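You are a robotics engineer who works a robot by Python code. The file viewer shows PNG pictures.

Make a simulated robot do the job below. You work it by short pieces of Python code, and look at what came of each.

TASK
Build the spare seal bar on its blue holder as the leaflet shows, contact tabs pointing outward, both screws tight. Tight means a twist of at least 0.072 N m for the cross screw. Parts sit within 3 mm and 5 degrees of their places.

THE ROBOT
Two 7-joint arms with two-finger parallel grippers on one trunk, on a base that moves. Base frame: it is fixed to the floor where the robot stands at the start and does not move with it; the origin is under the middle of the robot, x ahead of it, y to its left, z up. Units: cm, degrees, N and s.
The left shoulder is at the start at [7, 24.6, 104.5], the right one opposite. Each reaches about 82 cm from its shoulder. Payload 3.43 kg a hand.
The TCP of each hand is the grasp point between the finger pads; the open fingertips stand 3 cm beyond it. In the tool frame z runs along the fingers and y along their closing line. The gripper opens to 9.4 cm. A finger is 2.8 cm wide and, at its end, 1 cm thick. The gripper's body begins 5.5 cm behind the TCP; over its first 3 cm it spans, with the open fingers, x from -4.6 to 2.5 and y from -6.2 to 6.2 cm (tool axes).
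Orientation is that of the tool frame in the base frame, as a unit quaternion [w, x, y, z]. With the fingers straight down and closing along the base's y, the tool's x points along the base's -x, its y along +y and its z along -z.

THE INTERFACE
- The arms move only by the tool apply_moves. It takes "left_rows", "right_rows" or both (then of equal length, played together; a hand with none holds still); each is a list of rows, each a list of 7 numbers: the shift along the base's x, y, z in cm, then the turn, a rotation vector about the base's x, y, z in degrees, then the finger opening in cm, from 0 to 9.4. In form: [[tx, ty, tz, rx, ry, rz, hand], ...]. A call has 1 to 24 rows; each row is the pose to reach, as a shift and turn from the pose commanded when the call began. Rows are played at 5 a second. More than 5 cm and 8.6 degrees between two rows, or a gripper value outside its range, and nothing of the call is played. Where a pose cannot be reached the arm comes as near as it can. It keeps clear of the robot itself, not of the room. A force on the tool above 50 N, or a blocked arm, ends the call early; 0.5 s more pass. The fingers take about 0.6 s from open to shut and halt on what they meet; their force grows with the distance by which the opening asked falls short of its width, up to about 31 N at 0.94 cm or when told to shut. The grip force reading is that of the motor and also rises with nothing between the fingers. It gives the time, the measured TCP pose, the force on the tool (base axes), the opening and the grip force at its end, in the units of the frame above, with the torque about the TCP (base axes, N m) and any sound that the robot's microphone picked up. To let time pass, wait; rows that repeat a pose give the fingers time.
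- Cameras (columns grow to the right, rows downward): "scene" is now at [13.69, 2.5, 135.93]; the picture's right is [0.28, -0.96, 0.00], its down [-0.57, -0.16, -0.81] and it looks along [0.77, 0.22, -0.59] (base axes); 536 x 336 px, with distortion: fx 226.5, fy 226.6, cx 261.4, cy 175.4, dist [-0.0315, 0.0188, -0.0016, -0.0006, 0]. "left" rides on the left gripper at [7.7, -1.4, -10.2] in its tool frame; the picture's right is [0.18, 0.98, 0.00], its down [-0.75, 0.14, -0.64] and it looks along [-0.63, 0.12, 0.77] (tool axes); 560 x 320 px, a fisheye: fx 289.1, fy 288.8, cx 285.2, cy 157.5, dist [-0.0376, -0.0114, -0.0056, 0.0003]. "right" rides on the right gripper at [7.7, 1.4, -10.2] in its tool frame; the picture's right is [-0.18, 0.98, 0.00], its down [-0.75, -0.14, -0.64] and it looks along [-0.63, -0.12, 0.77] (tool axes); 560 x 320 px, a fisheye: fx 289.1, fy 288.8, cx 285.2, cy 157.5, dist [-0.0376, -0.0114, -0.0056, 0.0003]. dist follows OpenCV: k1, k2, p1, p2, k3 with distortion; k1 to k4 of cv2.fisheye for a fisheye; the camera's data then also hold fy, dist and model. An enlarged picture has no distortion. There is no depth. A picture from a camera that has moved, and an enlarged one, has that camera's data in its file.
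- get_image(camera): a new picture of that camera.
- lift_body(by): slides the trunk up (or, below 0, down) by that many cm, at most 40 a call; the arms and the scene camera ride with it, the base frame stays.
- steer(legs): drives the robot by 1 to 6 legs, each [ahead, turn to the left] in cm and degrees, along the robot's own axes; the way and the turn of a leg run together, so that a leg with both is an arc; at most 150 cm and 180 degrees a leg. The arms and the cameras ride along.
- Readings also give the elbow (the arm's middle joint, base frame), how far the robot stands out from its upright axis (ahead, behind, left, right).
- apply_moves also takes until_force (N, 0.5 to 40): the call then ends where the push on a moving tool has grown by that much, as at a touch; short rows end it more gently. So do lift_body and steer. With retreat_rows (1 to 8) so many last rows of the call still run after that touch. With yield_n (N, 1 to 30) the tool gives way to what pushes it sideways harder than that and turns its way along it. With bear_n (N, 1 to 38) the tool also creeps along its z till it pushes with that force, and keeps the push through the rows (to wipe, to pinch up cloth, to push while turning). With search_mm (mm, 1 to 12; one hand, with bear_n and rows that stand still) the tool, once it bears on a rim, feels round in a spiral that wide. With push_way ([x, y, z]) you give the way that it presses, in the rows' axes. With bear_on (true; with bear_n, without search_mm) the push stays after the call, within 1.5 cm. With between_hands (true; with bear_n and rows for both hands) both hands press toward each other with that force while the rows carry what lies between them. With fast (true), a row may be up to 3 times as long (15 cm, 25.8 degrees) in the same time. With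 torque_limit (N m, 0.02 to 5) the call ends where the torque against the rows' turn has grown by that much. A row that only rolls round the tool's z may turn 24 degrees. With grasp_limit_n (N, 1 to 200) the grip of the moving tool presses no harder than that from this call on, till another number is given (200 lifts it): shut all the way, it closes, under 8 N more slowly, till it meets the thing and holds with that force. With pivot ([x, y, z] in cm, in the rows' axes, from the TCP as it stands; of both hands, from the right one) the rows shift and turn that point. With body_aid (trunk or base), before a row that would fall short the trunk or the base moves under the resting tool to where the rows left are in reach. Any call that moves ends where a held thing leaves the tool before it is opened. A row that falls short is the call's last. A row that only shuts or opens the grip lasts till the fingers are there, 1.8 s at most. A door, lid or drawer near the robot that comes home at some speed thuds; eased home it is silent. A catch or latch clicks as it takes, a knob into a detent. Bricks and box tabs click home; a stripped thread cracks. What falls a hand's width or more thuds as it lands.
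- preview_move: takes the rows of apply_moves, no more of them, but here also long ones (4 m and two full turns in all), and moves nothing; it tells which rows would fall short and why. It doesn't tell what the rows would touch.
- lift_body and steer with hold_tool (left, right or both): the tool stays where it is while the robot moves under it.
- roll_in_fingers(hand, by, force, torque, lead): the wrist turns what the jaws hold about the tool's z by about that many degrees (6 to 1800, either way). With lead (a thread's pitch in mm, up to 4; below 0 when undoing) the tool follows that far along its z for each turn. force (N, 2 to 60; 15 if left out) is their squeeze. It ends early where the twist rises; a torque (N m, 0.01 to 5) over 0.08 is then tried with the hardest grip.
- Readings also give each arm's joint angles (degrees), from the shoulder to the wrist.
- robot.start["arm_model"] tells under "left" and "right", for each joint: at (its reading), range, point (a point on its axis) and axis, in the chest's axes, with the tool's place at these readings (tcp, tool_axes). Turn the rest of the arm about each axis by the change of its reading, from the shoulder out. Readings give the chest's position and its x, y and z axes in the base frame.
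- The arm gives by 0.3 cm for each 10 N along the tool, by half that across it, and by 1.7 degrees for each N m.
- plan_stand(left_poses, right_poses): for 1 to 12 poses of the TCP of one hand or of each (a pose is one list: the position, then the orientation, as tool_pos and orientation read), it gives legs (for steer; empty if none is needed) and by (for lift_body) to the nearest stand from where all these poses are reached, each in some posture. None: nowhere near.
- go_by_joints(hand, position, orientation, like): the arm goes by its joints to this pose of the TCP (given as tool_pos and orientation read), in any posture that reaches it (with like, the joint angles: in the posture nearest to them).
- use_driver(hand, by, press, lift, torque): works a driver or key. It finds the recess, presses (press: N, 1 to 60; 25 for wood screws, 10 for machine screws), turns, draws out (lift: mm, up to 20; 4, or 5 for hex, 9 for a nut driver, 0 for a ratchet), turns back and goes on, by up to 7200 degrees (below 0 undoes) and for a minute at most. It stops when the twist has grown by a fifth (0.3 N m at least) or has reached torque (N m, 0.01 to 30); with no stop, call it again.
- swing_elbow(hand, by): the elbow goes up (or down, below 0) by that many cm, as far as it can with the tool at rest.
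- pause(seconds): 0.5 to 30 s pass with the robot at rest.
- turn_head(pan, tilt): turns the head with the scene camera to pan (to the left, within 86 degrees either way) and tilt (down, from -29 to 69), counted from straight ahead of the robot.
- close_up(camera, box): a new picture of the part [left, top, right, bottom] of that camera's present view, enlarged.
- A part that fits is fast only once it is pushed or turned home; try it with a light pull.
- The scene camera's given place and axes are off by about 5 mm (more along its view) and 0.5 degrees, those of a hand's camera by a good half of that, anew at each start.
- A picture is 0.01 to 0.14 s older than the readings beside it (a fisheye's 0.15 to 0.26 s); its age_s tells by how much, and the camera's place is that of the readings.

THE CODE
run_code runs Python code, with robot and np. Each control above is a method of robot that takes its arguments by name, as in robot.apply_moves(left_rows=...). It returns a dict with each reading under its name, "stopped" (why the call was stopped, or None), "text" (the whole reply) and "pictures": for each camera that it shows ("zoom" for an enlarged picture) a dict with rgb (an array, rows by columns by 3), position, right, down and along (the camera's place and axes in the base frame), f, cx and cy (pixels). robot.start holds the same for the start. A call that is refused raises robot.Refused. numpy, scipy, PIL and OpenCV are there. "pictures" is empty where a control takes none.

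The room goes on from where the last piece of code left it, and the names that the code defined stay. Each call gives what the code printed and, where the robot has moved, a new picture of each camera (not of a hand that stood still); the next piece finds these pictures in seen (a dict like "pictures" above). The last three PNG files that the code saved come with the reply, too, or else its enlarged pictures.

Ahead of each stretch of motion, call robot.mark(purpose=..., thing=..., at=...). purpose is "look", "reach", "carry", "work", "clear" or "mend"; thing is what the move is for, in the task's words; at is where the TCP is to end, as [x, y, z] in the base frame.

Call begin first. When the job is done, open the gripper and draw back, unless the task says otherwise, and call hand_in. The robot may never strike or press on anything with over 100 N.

Request:
begin()

```text
The code runs in /workdir/runs/start0.
time: 0.0
left_tool_pos: [51.36, 28.41, 120.1]
left_orientation: [0.0, 0.001, 1.0, 0.0]
left_contact_force: [0.3, -0.4, 0.0]
left_torque: [0.03, 0.01, 0.01]
left_finger_gap: 9.38
left_finger_force: 0.1
left_joint angles: [160.3, 15.1, 16.3, 62.8, 24.7, -125.9, 51.5]
left_elbow: [19.22, 31.4, 130.13]
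right_tool_pos: [48.05, -8.39, 110.57]
right_orientation: [0.0, 0.0, 1.0, -0.001]
right_contact_force: [0.0, 0.0, 0.2]
right_torque: [-0.01, -0.01, -0.01]
right_finger_gap: 9.39
right_finger_force: 0.1
right_joint angles: [143.9, 20.2, 59.0, 82.5, 102.8, 112.4, -167.9]
right_elbow: [24.47, -32.47, 126.12]
trunk travel left (down, up): [-62.5, 21.5]
robot x, y, heading: [-0.27, -0.07, 0.0]
stands out: [57.4, 27.2, 37.8, 40.1]
chest position: [0.08, 0.02, 104.51]
chest axes: [[1.0, 0.0, -0.0001], [0.0, 1.0, -0.0001], [0.0001, 0.0001, 1.0]]
head pan, tilt: [16.0, 36.3]
at 0 s; pictures: scene, right, left
```

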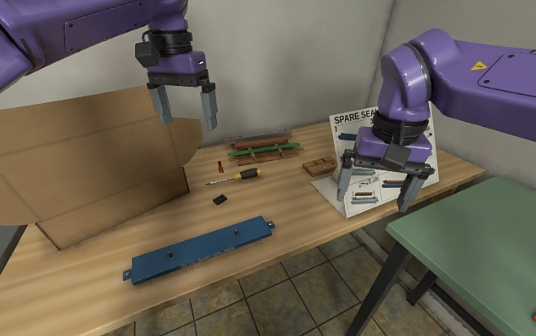

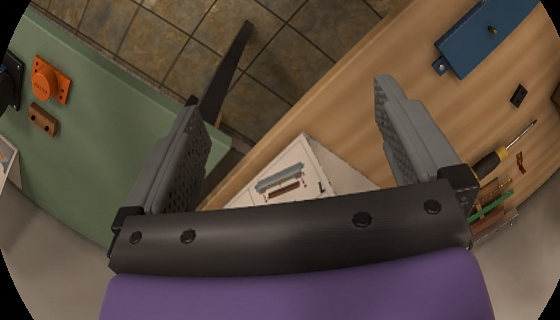

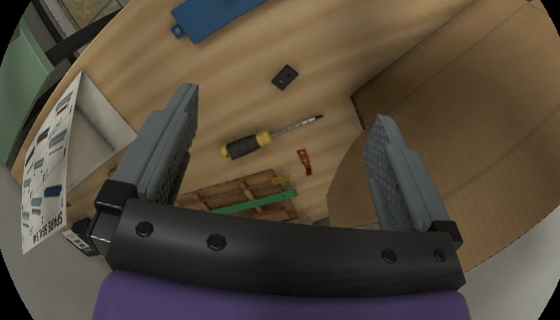

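```python
from PIL import Image
import cv2, json
print(robot.start.keys())
for k,v in robot.start['pictures'].items():
    print(k,{a:b for a,b in v.items() if a!='rgb'})
print(robot.start['arm_model'])
r=robot.close_up(camera='scene',box=[320,95,450,225]); Image.fromarray(r['pictures']['zoom']['rgb']).save('a.png')
print(r['text'])
r=robot.close_up(camera='scene',box=[195,115,345,215]); Image.fromarray(r['pictures']['zoom']['rgb']).save('b.png')
r=robot.close_up(camera='scene',box=[115,195,285,300]); Image.fromarray(r['pictures']['zoom']['rgb']).save('c.png')
print({a:b for a,b in r['pictures']['zoom'].items() if a!='rgb'}, r['pictures']['zoom']['rgb'].shape)
```

```text
dict_keys(['stopped', 'text', 'time', 'left_tool_pos', 'left_orientation', 'left_contact_force', 'left_torque', 'left_finger_gap', 'left_finger_force', 'left_joint angles', 'left_elbow', 'right_tool_pos', 'right_orientation', 'right_contact_force', 'right_torque', 'right_finger_gap', 'right_finger_force', 'right_joint angles', 'right_elbow', 'trunk travel left (down, up)', 'robot x, y, heading', 'stands out', 'chest position', 'chest axes', 'head pan, tilt', 'pictures', 'arm_model'])
scene {'position': array([ 13.69,   2.5 , 135.93]), 'right': array([ 0.2761, -0.9611,  0.    ]), 'down': array([-0.5688, -0.1634, -0.8061]), 'along': array([ 0.7748,  0.2225, -0.5918]), 'f': 226.5, 'cx': 261.4, 'cy': 175.4, 'fy': 226.6, 'dist': array([-0.0315,  0.0188, -0.0016, -0.0006,  0.    ]), 'model': 'radial', 'age_s': 0.123}
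right {'position': array([ 40.46,  -6.94, 120.99]), 'right': array([1.844e-01, 9.828e-01, 7.000e-04]), 'down': array([ 0.7544, -0.1421,  0.6408]), 'along': array([ 0.63  , -0.1176, -0.7678]), 'f': 289.1, 'cx': 285.2, 'cy': 157.5, 'fy': 288.8, 'dist': array([-0.0376, -0.0114, -0.0056,  0.0003]), 'model': 'fisheye', 'age_s': 0.161}
left {'position': array([ 43.55,  26.91, 130.27]), 'right': array([-1.837e-01,  9.830e-01,  3.000e-04]), 'down': array([0.7536, 0.1406, 0.6421]), 'along': array([ 0.6311,  0.1181, -0.7667]), 'f': 289.1, 'cx': 285.2, 'cy': 157.5, 'fy': 288.8, 'dist': array([-0.0376, -0.0114, -0.0056,  0.0003]), 'model': 'fisheye', 'age_s': 0.19}
{'left': {'at': [160.33, 15.14, 16.27, 62.78, 24.74, -125.9, 51.49], 'range': [[-66.0, 170.0], [-23.0, 147.0], [-147.0, 147.0], [2.0, 144.0], [-164.0, 164.0], [-164.0, 164.0], [-172.0, 172.0]], 'point': [[6.99, 17.7, 0.01], [6.99, 24.62, 0.01], [9.81, 26.89, 7.91], [19.14, 31.38, 25.58], [29.17, 31.14, 30.35], [51.33, 28.39, 34.67], [51.33, 28.39, 29.17]], 'axis': [[0.0, -1.0, -0.0001], [-0.9417, 0.0, 0.3364], [-0.3247, -0.261, -0.9091], [0.1795, 0.9267, -0.3302], [-0.9743, 0.121, -0.1899], [-0.6778, -0.5393, 0.4998], [-0.0005, -0.0001, 1.0]], 'slides': [False, False, False, False, False, False, False], 'tcp': [51.34, 28.39, 15.67], 'tool_axes': [[-1.0, -0.0001, -0.0005], [-0.0001, 1.0, 0.0001], [0.0005, 0.0001, -1.0]]}, 'right': {'at': [143.91, 20.22, 58.98, 82.51, 102.79, 112.35, -167.91], 'range': [[-66.0, 170.0], [-23.0, 147.0], [-147.0, 147.0], [2.0, 144.0], [-164.0, 164.0], [-164.0, 164.0], [-172.0, 172.0]], 'point': [[6.99, -17.71, 0.01], [6.99, -24.63, 0.01], [11.79, -27.64, 6.59], [24.74, -32.26, 21.77], [33.18, -25.53, 24.41], [48.14, -8.42, 25.21], [48.14, -8.42, 19.71]], 'axis': [[0.0, -1.0, -0.0001], [0.8082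, 0.0, -0.5889], [0.5526, -0.3457, 0.7584], [-0.5877, 0.4836, 0.6487], [0.6579, 0.7523, 0.0353], [-0.1813, 0.8469, -0.4999], [0.0001, 0.0003, -1.0]], 'slides': [False, False, False, False, False, False, False], 'tcp': [48.14, -8.42, 6.21], 'tool_axes': [[-1.0, 0.0, -0.0001], [0.0, 1.0, 0.0003], [0.0001, 0.0003, -1.0]]}}
2.52 times; it has an f, cx and cy of its own
{'position': array([ 13.69,   2.5 , 135.93]), 'right': array([ 0.2761, -0.9611,  0.    ]), 'down': array([-0.5688, -0.1634, -0.8061]), 'along': array([ 0.7748,  0.2225, -0.5918]), 'f': 702.7, 'cx': 461.0, 'cy': -61.0, 'age_s': 0.123} (332, 536, 3)
at 0 s; pictures: a.png, b.png, c.png
```

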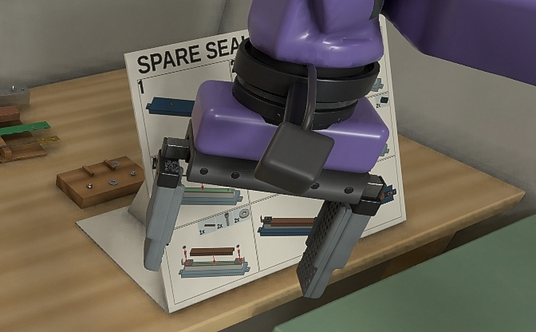

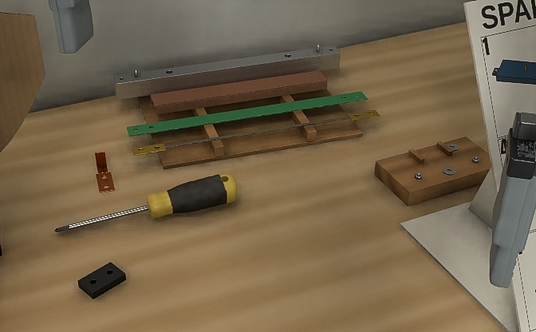

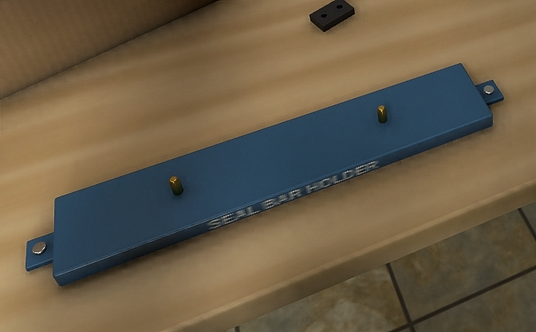

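```python
def cu(cam,box,name=None,scale=1):
    r=robot.close_up(camera=cam,box=[int(b) for b in box]); p=r['pictures']['zoom']
    if name:
        im=Image.fromarray(p['rgb'])
        if scale!=1: im=im.resize((int(im.width*scale),int(im.height*scale)),Image.LANCZOS)
        im.save(name)
    return p
z1=cu('left',[10,60,150,260],'a.png',2)
z2=cu('left',[170,40,350,230],'b.png',2)
z3=cu('right',[210,120,380,220],'c.png',2)
```

```text
at 0 s; pictures: a.png, b.png, c.png
```

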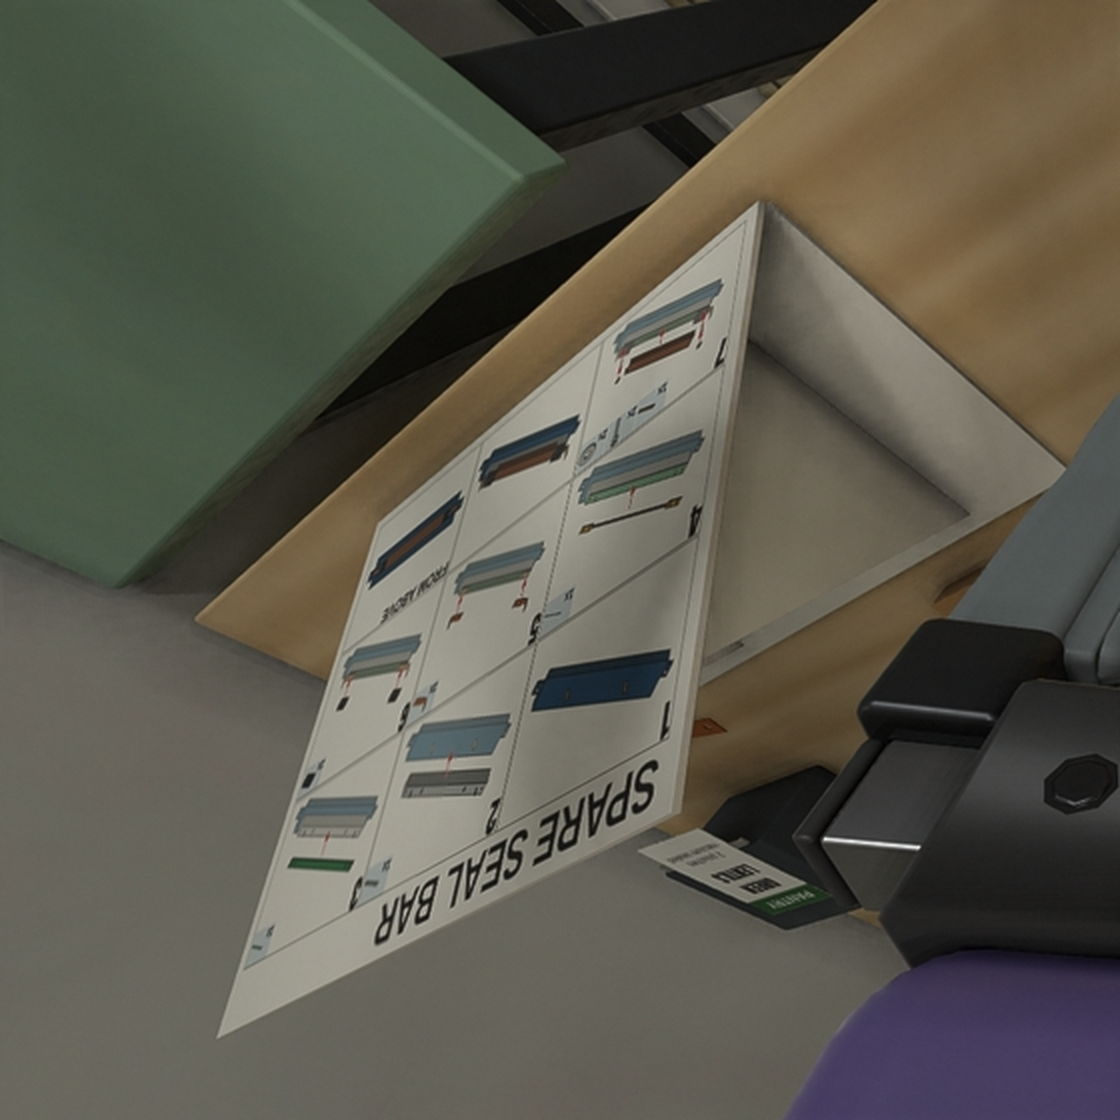

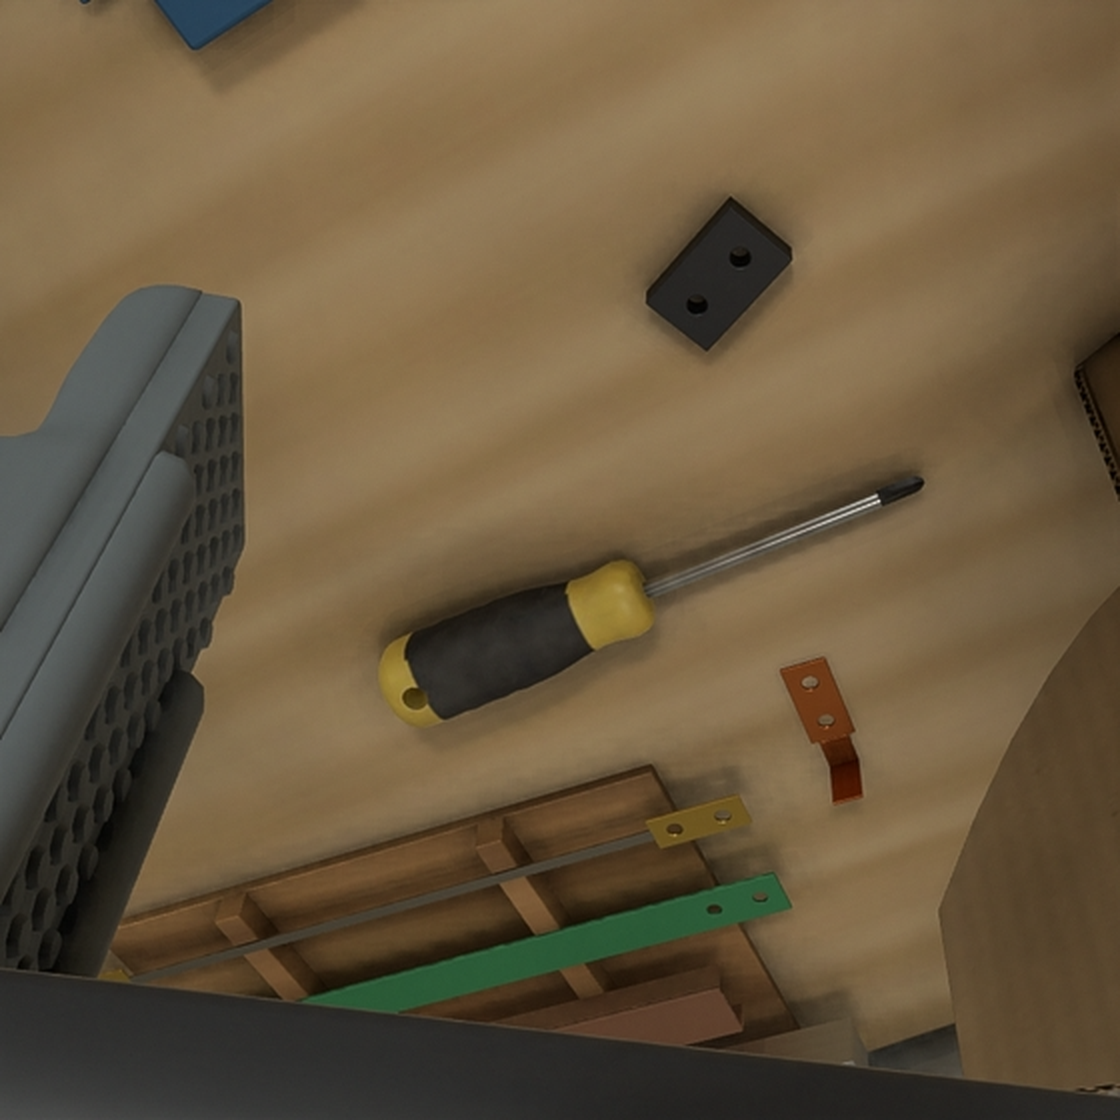

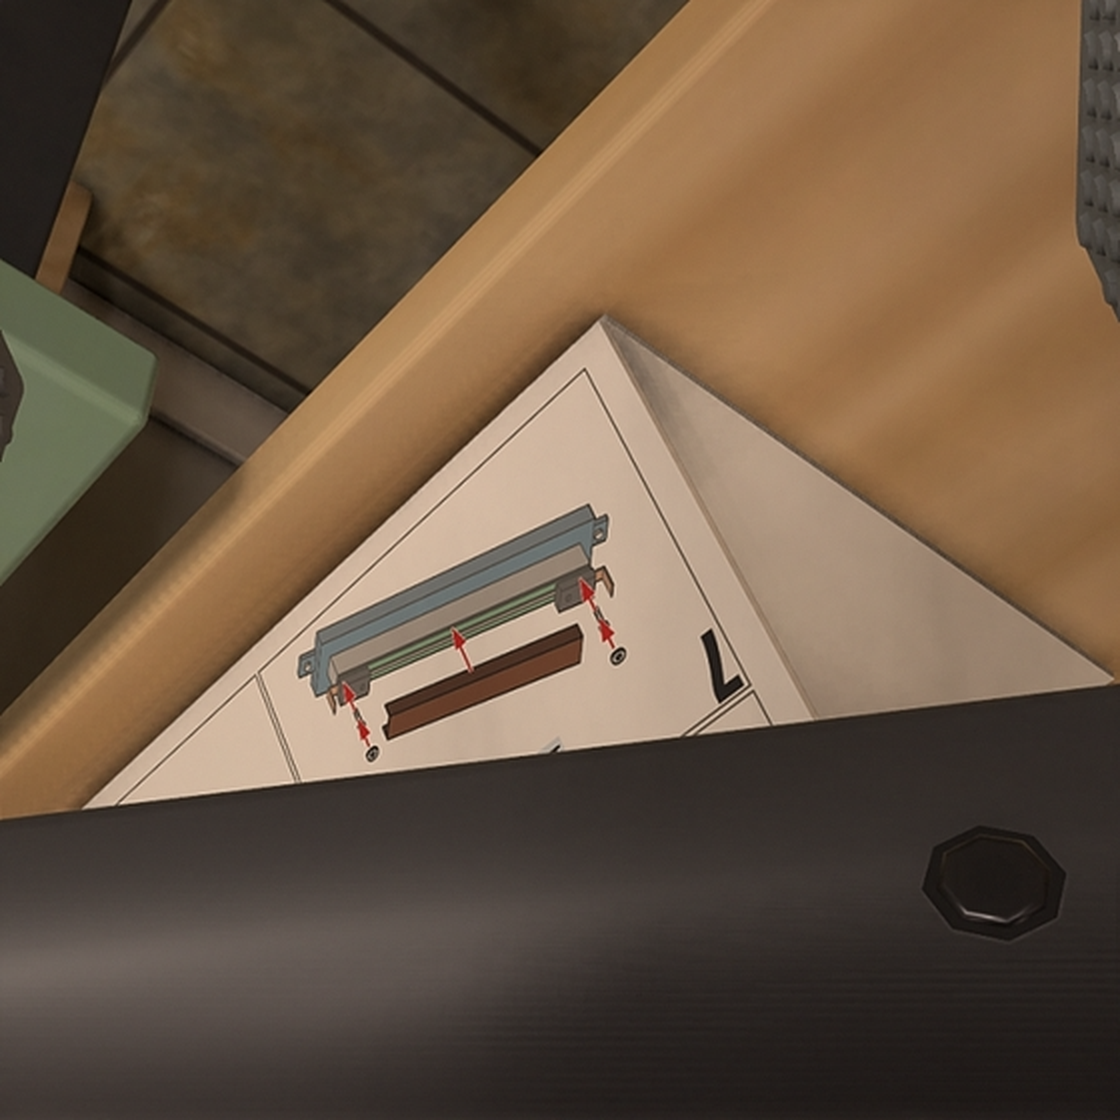

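```python
from scipy.spatial.transform import Rotation as Rot
def ray(p,u,v):
    u=float(u);v=float(v)
    f=p['f'];fy=p.get('fy',f)
    K=np.array([[f,0,p['cx']],[0,fy,p['cy']],[0,0,1.]])
    if p.get('model')=='fisheye':
        x,y=cv2.fisheye.undistortPoints(np.array([[[u,v]]]),K,np.array(p['dist'],float))[0,0]
    elif p.get('model')=='radial':
        x,y=cv2.undistortPoints(np.array([[[u,v]]]),K,np.array(p['dist'],float))[0,0]
    else:
        x,y=(u-p['cx'])/f,(v-p['cy'])/fy
    d=x*np.array(p['right'])+y*np.array(p['down'])+np.array(p['along'])
    return np.array(p['position'],float),d/np.linalg.norm(d)
def onz(p,u,v,z):
    o,d=ray(p,u,v); return o+d*(z-o[2])/d[2]
def tri(*obs):
    A=np.zeros((3,3));b=np.zeros(3);rs=[]
    for p,u,v in obs:
        o,d=ray(p,u,v);M=np.eye(3)-np.outer(d,d);A+=M;b+=M@o;rs.append((o,M))
    X=np.linalg.solve(A,b)
    return X,[round(float(np.linalg.norm(M@(X-o))),3) for o,M in rs]
def proj(p,X):
    X=np.atleast_2d(np.array(X,float))-p['position']
    c=np.stack([X@p['right'],X@p['down'],X@p['along']],1)
    f=p['f'];fy=p.get('fy',f)
    K=np.array([[f,0,p['cx']],[0,fy,p['cy']],[0,0,1.]])
    if p.get('model')=='fisheye':
        r=np.hypot(c[:,0],c[:,1])+1e-12;th=np.arctan2(r,c[:,2]);k=p['dist']
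        td=th*(1+k[0]*th**2+k[1]*th**4+k[2]*th**6+k[3]*th**8)
        uv=np.stack([f*td*c[:,0]/r+p['cx'],fy*td*c[:,1]/r+p['cy']],1)
    elif p.get('model')=='radial':
        uv=cv2.projectPoints(c,np.zeros(3),np.zeros(3),K,np.array(p['dist'],float))[0][:,0]
    else:
        uv=np.stack([f*c[:,0]/c[:,2]+p['cx'],fy*c[:,1]/c[:,2]+p['cy']],1)
    return uv if len(uv)>1 else uv[0]
np.set_printoptions(precision=3,suppress=True,linewidth=160)
print({a:b for a,b in z1.items() if a!='rgb'},z1['rgb'].shape)
S0=robot.start['pictures']
# leaflet corners in z1 (x2 picture)
cs=np.array([[682,812],[218,1037],[378,520],[762,200]])/2
rays=[ray(z1,*c)[1] for c in cs]
def rect(zs,rays,W=1500,H=1300):
    # homography leaflet->ray
    src=np.array([[0,0],[W,0],[W,H],[0,H]],np.float32)
    out=np.zeros((H,W,3),np.uint8)
    for z in zs:
        dst=np.array([proj(z,z['position']+r*30) for r in rays],np.float32)
        Hm=cv2.getPerspectiveTransform(src,dst)
        im=cv2.warpPerspective(z['rgb'],Hm,(W,H),flags=cv2.WARP_INVERSE_MAP|cv2.INTER_CUBIC)
        m=cv2.warpPerspective(np.ones(z['rgb'].shape[:2],np.uint8),Hm,(W,H),flags=cv2.WARP_INVERSE_MAP|cv2.INTER_NEAREST)
        m=cv2.erode(m,np.ones((9,9),np.uint8))>0
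        out[m]=im[m]
    return out
zs=[z1]
for v in range(70,250,35):
    for u in (15,45):
        zs.append(cu('left',[u,v,u+45,v+45]))
Image.fromarray(rect(zs,rays)).save('a.png')
```

```text
{'position': array([ 43.55,  26.91, 130.27]), 'right': array([-0.184,  0.983,  0.   ]), 'down': array([0.754, 0.141, 0.642]), 'along': array([ 0.631,  0.118, -0.767]), 'f': 429.0, 'cx': 776.9, 'cy': 270.9, 'age_s': 0.19} (560, 560, 3)
at 0 s; pictures: a.png
```

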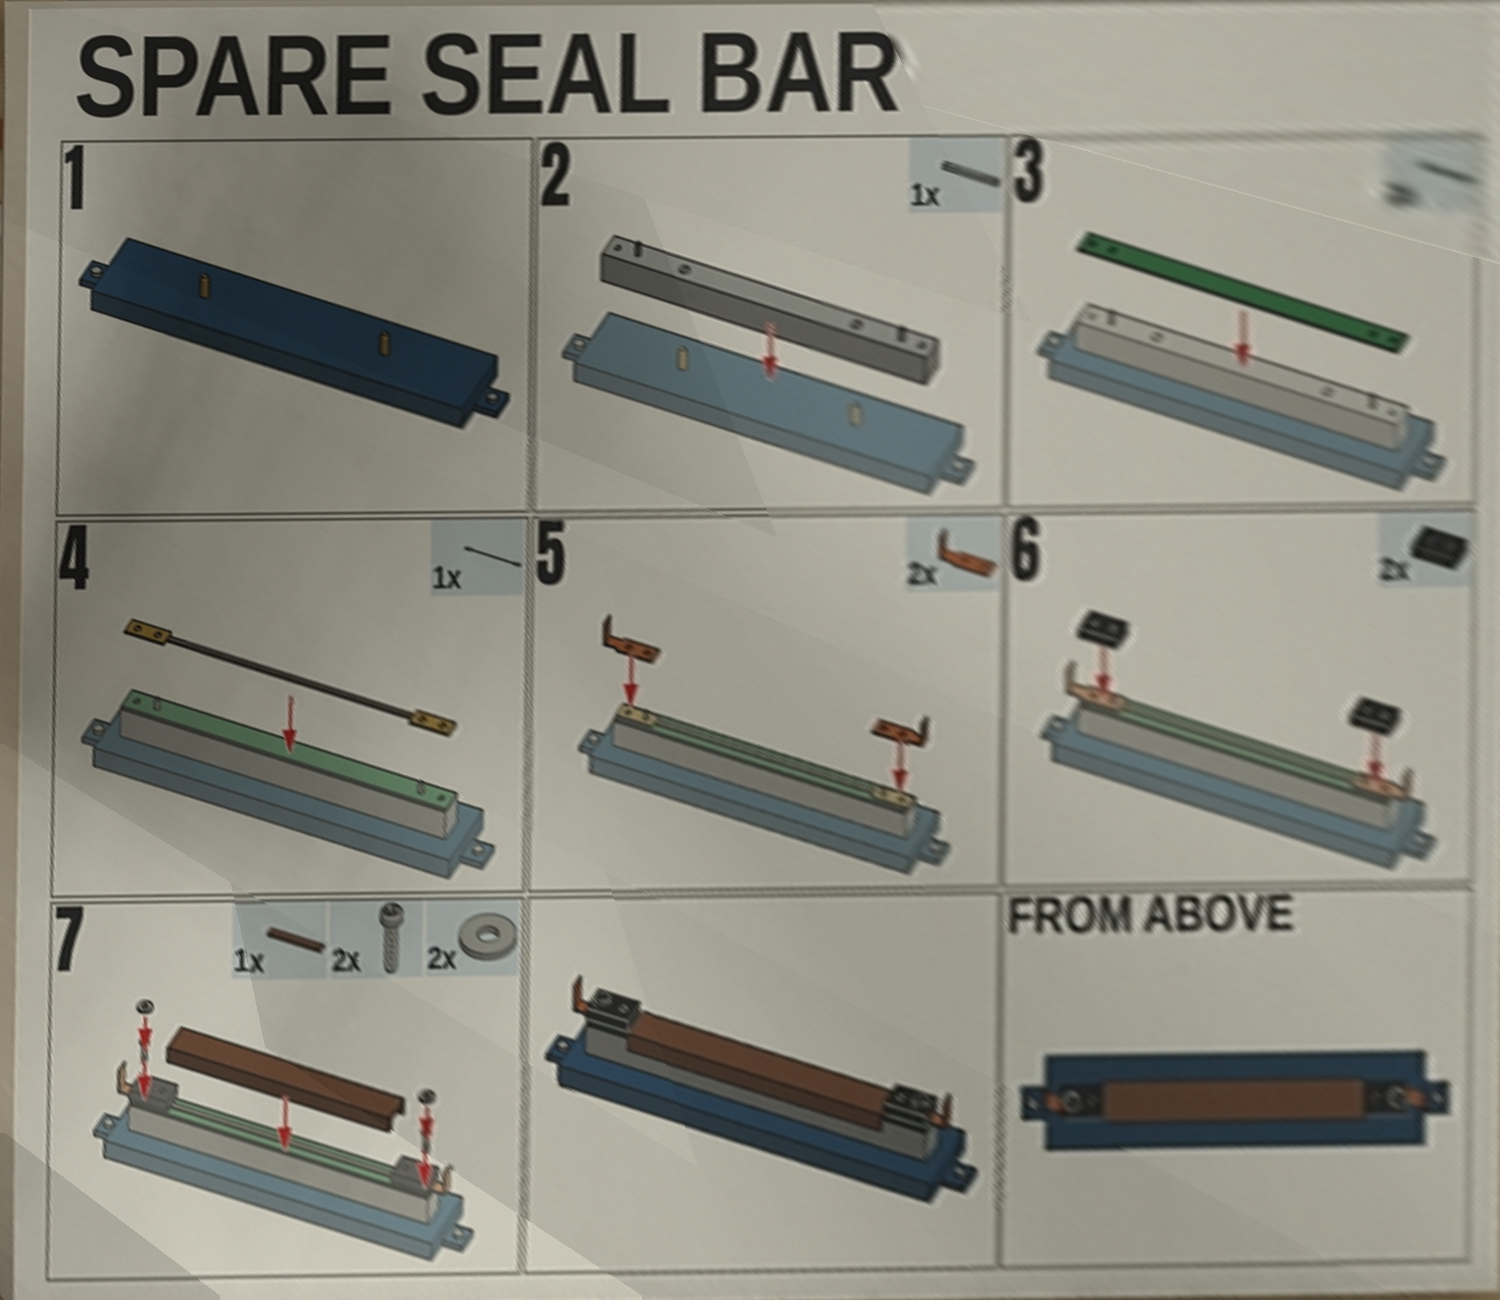

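```python
zA=cu('scene',[215,120,310,175],'a.png',2)
zB=cu('scene',[295,145,350,185],'b.png',2)
zC=cu('left',[60,140,160,270],'c.png',2)
```

```text
at 0 s; pictures: a.png, b.png, c.png
```

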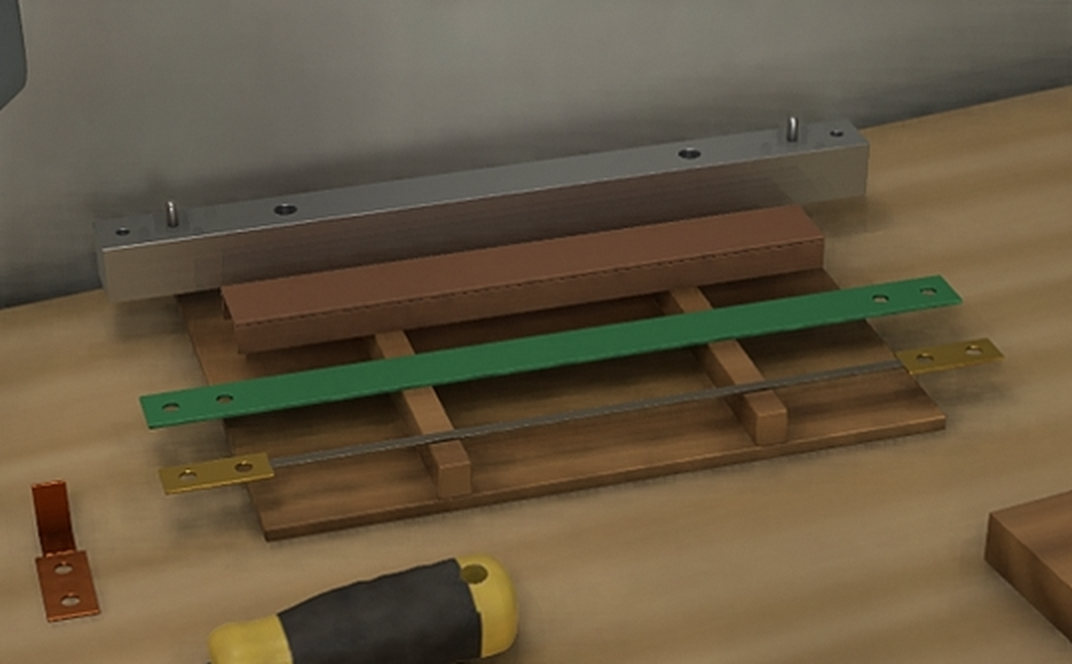

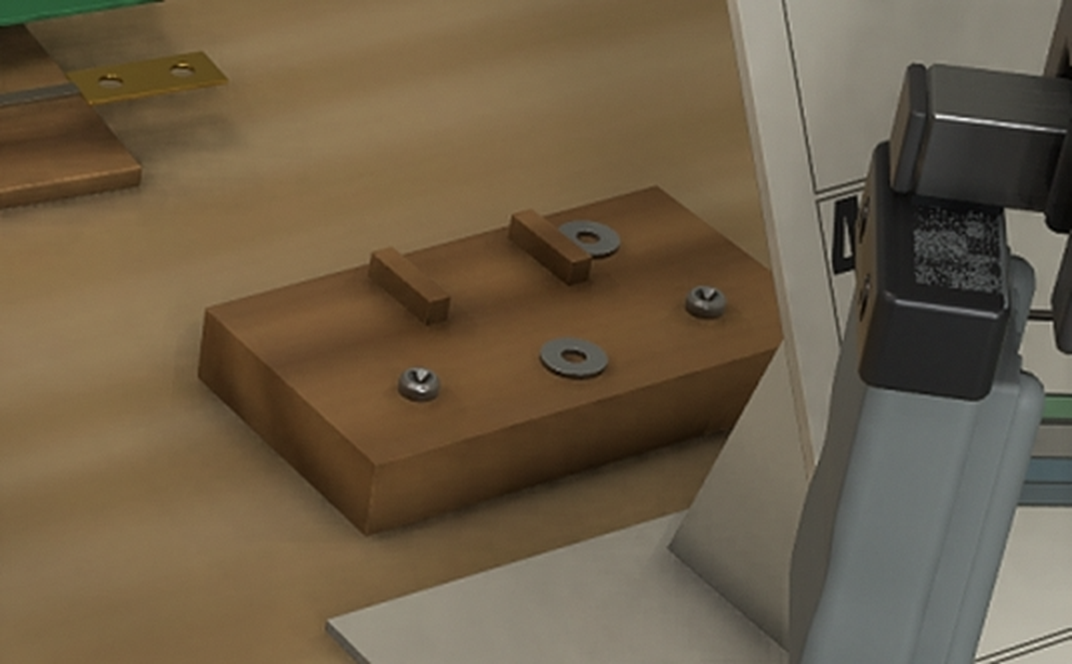

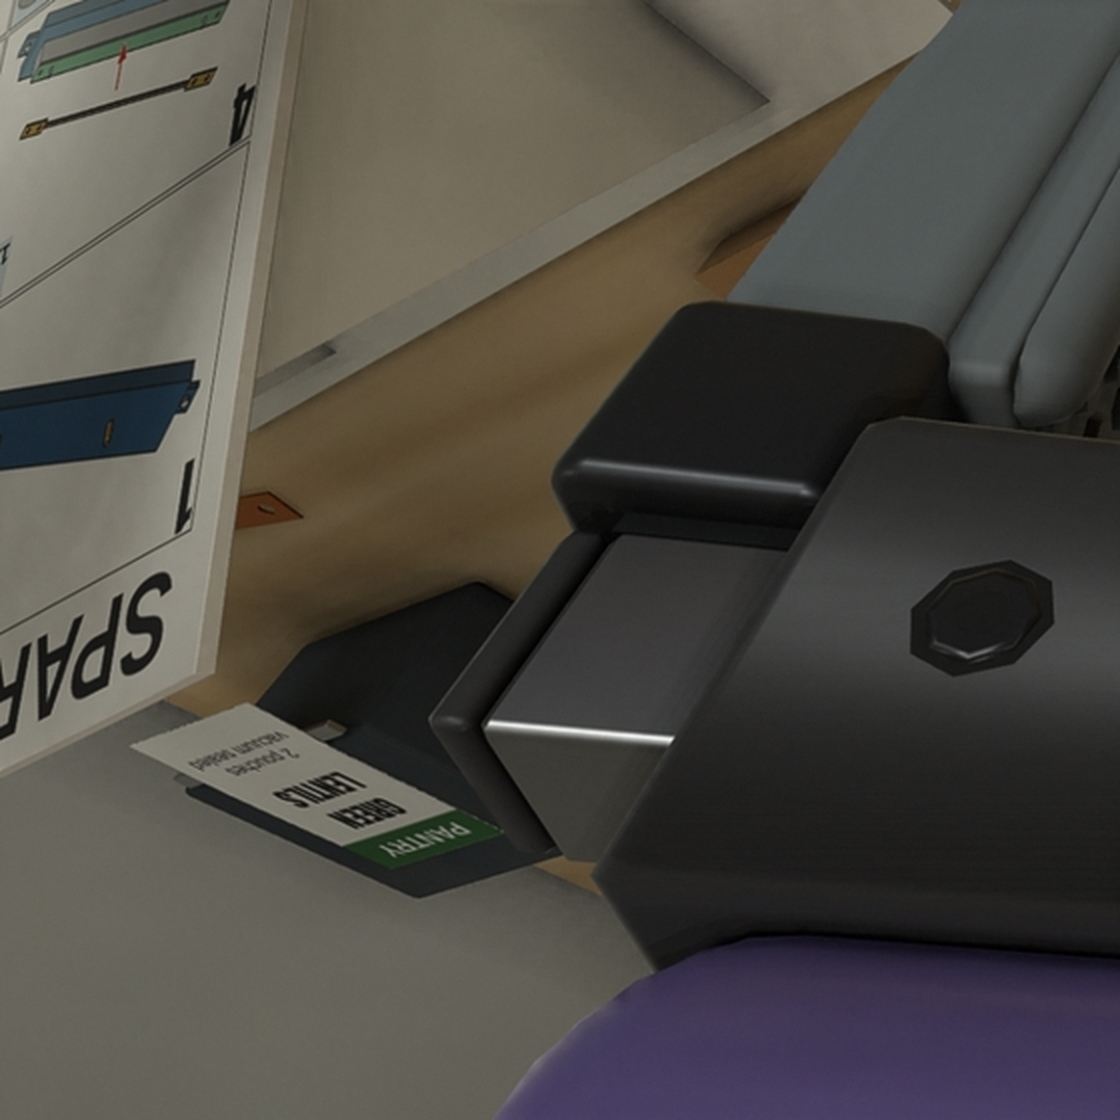

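```python
for nm,a,b in [('tab h1',(70,600),(810,682)),('tab h2',(63,568),(826,720)),('rib L1',(187,475),(723,816)),('rib L2',(243,466),(674,829)),('gr L1',(170,407),(760,897)),('gr L2',(224,398),(714,909)),('rackcorner',(266,531),(652,765))]:
    print(nm,tri((zA,a[0]/2,a[1]/2),(z2,b[0]/2,b[1]/2)))
def ortho(p,z,x0,x1,y0,y1,s=10):
    xs=np.arange(x1,x0,-1/s);ys=np.arange(y1,y0,-1/s)
    X,Y=np.meshgrid(xs,ys,indexing='ij')
    P=np.stack([X.ravel(),Y.ravel(),np.full(X.size,z)],1)
    uv=proj(p,P).reshape(X.shape+(2,)).astype(np.float32)
    im=cv2.remap(p['rgb'],uv[...,0],uv[...,1],cv2.INTER_CUBIC)
    for x in range(int(np.ceil(x0/10)*10),int(x1)+1,10):
        r=int((x1-x)*s);cv2.line(im,(0,r),(im.shape[1],r),(255,255,0),1);cv2.putText(im,'x%d'%x,(2,r-2),0,.45,(255,255,255),1)
    for y in range(int(np.ceil(y0/10)*10),int(y1)+1,10):
        c=int((y1-y)*s);cv2.line(im,(c,0),(c,im.shape[0]),(255,255,0),1);cv2.putText(im,'y%d'%y,(c+2,12),0,.45,(255,255,255),1)
    return im
zt=tri((zA,35,300),(z2,405,341))[0][2]
Image.fromarray(ortho(S0['scene'],zt,10,120,-60,80,9)).save('a.png')
Image.fromarray(ortho(S0['left'],zt,10,120,-60,80,9)).save('b.png')
Image.fromarray(ortho(S0['right'],zt,-20,100,-70,70,9)).save('c.png')
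```

```text
tab h1 (array([78.666, 37.201, 85.194]), [0.276, 0.276])
tab h2 (array([80.411, 38.244, 85.192]), [0.286, 0.286])
rib L1 (array([83.993, 34.821, 87.525]), [0.316, 0.316])
rib L2 (array([84.849, 33.024, 87.711]), [0.323, 0.323])
gr L1 (array([88.194, 37.176, 87.544]), [0.35, 0.35])
gr L2 (array([89.082, 35.402, 87.711]), [0.335, 0.335])
rackcorner (array([83.27 , 31.759, 86.082]), [0.197, 0.197])
at 0 s; pictures: a.png, b.png, c.png
```

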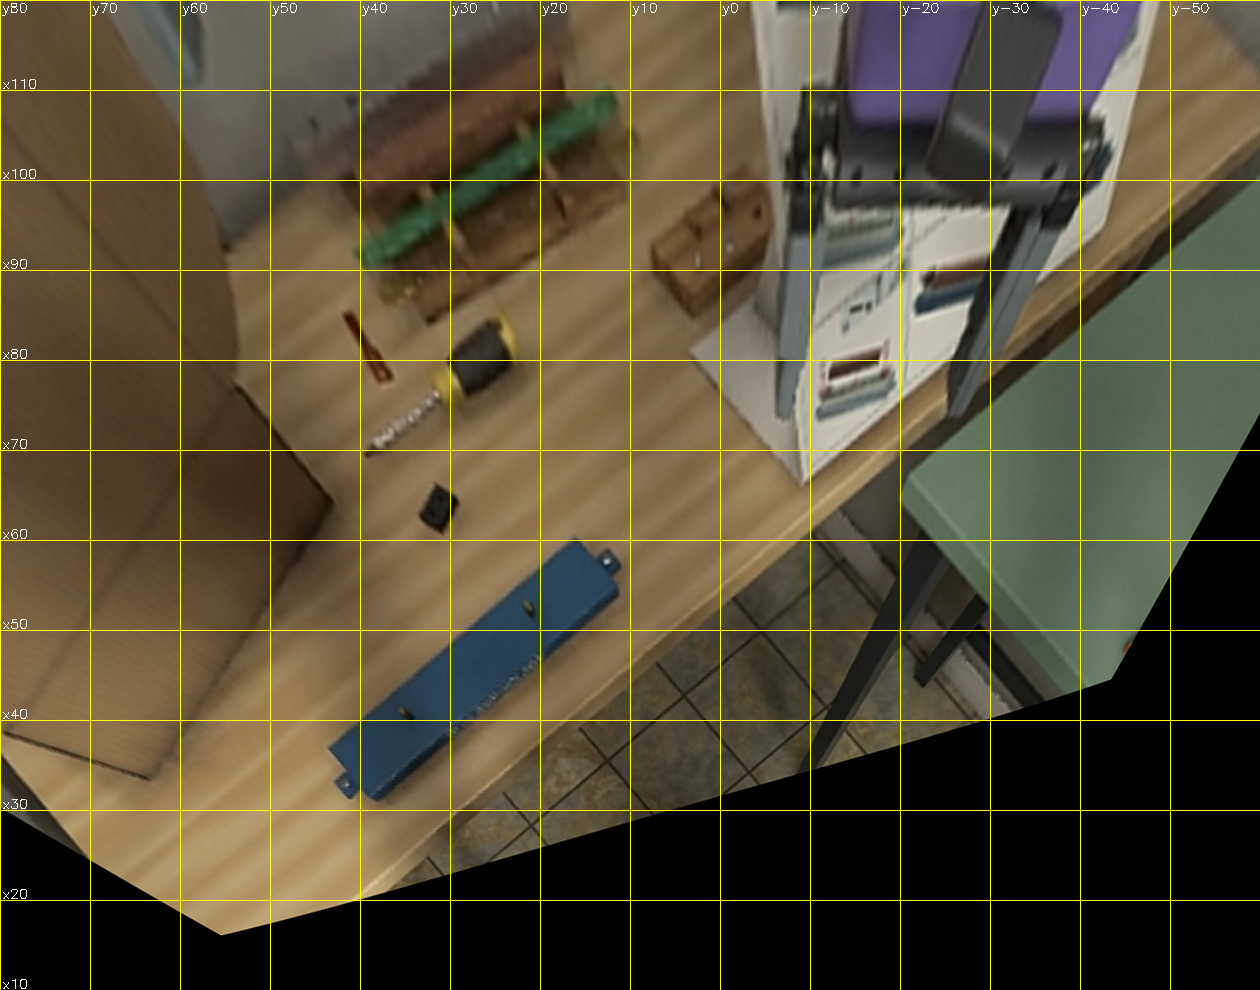

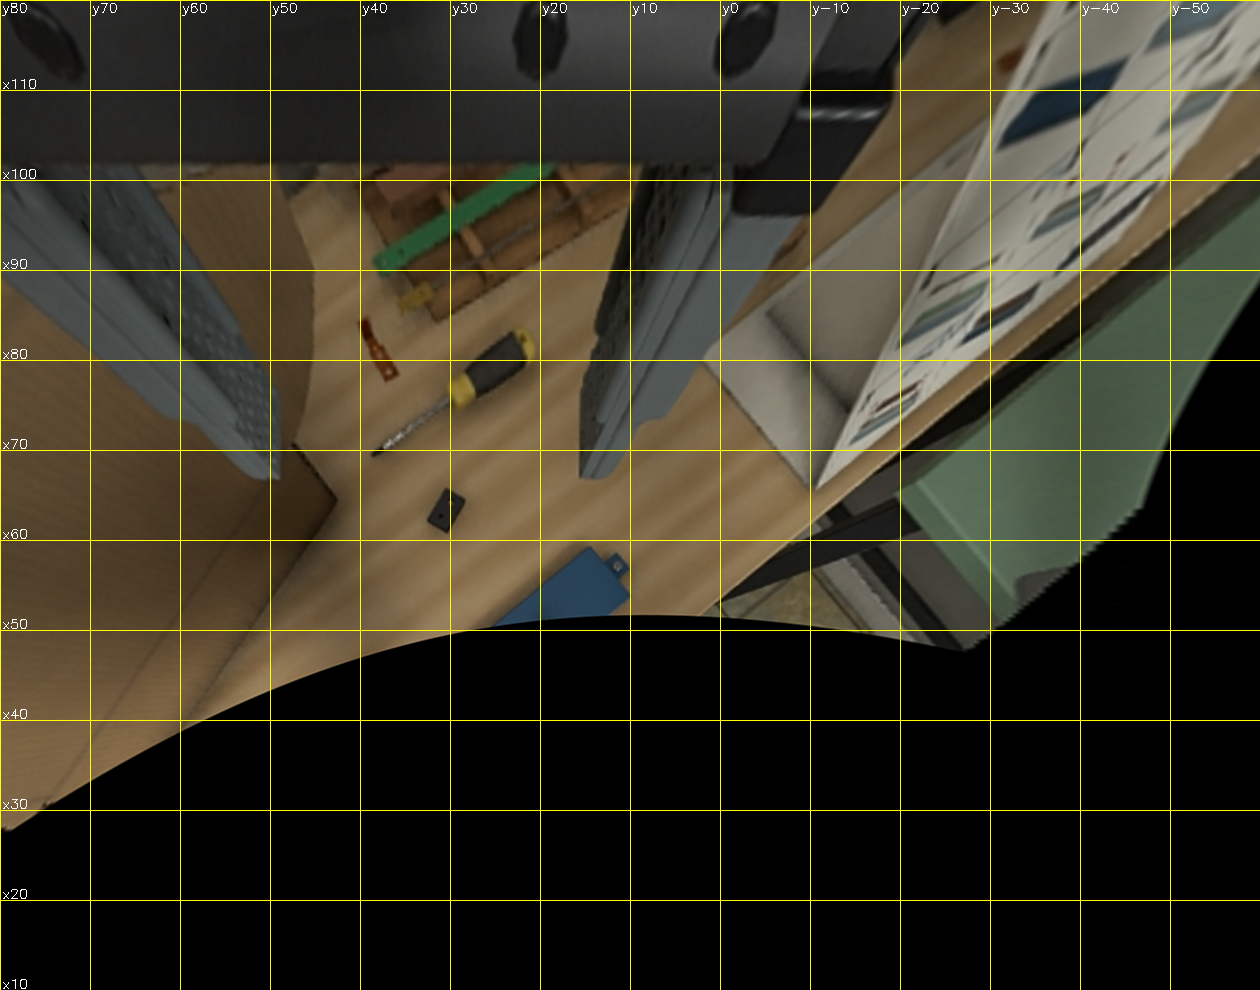

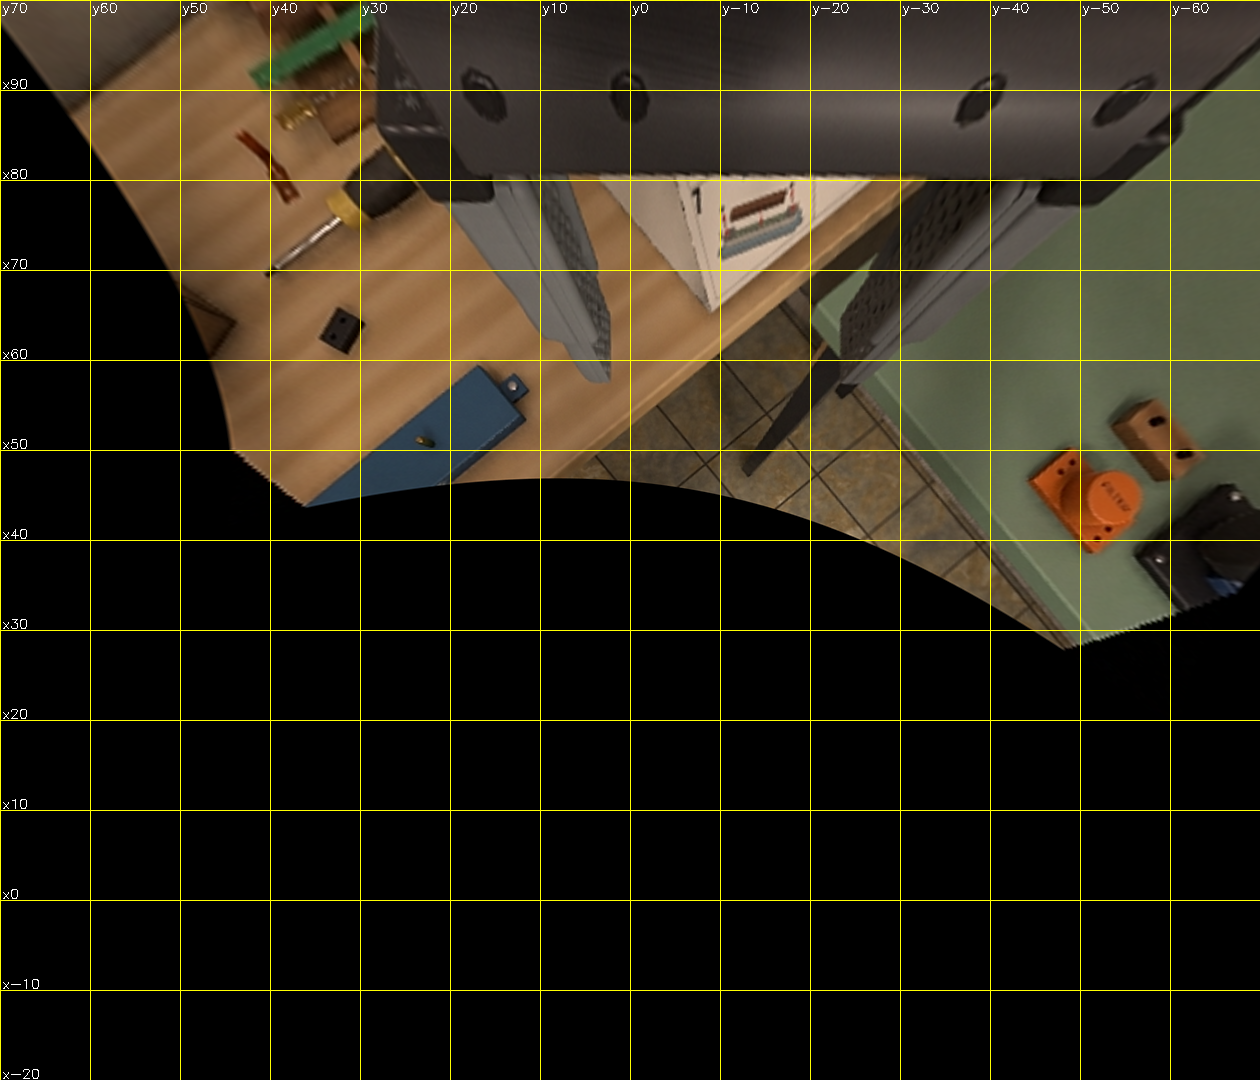

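```python
TH=np.radians(40.6)
U=np.array([np.cos(TH),np.sin(TH),0]);V=np.array([-np.sin(TH),np.cos(TH),0]);Z=np.array([0,0,1.])
def uvz(P): P=np.array(P);return np.array([P@U,P@V,P@Z]).T
def xyz(u,v,z): return u*U+v*V+z*Z
sc=S0['scene']
for nm,a,b in [('TL',(329,116),(682,812)),('BL',(346,218),(762,200)),('BR',(439,181),(378,520)),('TR',(430,100),(218,1037))]:
    X,e=tri((sc,*a),(z1,b[0]/2,b[1]/2));print(nm,X,uvz(X),e)
print('tab2',uvz(onz(zC,265/2,509/2,85.2)),onz(zC,265/2,509/2,85.2))
for nm,a,z in [('barLh',(122,232),89.7),('barRh',(836,133),89.7),('barLH',(285,210),89.7),('barRH',(689,154),89.7),('grL',(170,407),87.6),('grR',(927,291),87.6),('ribL',(187,475),87.6),('ribR',(973,350),87.6)]:
    X=onz(zA,a[0]/2,a[1]/2,z);print(nm,X,uvz(X))
def quat(R):
    q=Rot.from_matrix(R).as_quat();return [float(q[3]),float(q[0]),float(q[1]),float(q[2])]
def Rq(q): return Rot.from_quat([q[1],q[2],q[3],q[0]]).as_matrix()
def Rdown(xhead):
    a=np.radians(xhead);x=np.array([np.cos(a),np.sin(a),0]);z=np.array([0,0,-1.]);return np.stack([x,np.cross(z,x),z],1)
for h in (117,-63):
    print(robot.plan_stand(right_poses=[[102,28,92]+quat(Rdown(h))])['text'])
    print(robot.plan_stand(right_poses=[[102,28,92]+quat(Rdown(h)),[45.5,27,92]+quat(Rdown(h+13))])['text'])
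    print(robot.plan_stand(left_poses=[[102,28,92]+quat(Rdown(h)),[45.5,27,92]+quat(Rdown(h+13))])['text'])
zD=cu('scene',[0,60,230,270],'a.png',2)
zE=cu('left',[320,0,560,320],'b.png',2)
zF=cu('scene',[380,90,536,230],'c.png',2)
```

```text
TL [ 76.137   1.059 112.596] [ 58.498 -48.744 112.596] [0.208, 0.208]
BL [64.644 -8.774 86.894] [ 43.372 -48.731  86.894] [0.147, 0.147]
BR [ 90.785 -40.467  87.567] [ 42.596 -89.806  87.567] [0.116, 0.116]
TR [102.57  -31.338 112.291] [ 57.485 -90.544 112.291] [0.641, 0.641]
tab2 [ 65.318 -98.163  85.2  ] [113.477 -32.025  85.2  ]
barLh [96.29  42.637 89.7  ] [100.857 -30.29   89.7  ]
barRh [112.999  17.29   89.7  ] [ 97.049 -60.41   89.7  ]
barLH [99.852 37.14  89.7  ] [ 99.984 -36.782  89.7  ]
barRH [109.306  22.792  89.7  ] [ 97.825 -53.828  89.7  ]
grL [87.623 37.221 87.6  ] [ 90.752 -28.762  87.6  ]
grR [104.141  11.875  87.6  ] [ 86.799 -58.756  87.6  ]
ribL [83.47  34.866 87.6  ] [ 86.066 -27.848  87.6  ]
ribR [99.962  9.476 87.6  ] [ 82.065 -57.858  87.6  ]
legs: [[0.0, 36.9], [37.5, 0.0], [0.0, 23.1]]
by: 10.0
legs: [[0.0, 11.3], [38.24, 0.0], [0.0, 48.7]]
by: 10.0
legs: [[0.0, -11.3], [38.24, 0.0], [0.0, -48.7]]
by: 0.0
legs: [[0.0, 36.9], [37.5, 0.0], [0.0, 23.1]]
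by: 10.0
legs: [[0.0, 11.3], [38.24, 0.0], [0.0, 48.7]]
by: 10.0
legs: [[0.0, -11.3], [38.24, 0.0], [0.0, -48.7]]
by: 0.0
at 0 s; pictures: scene, a.png, b.png, c.png
```

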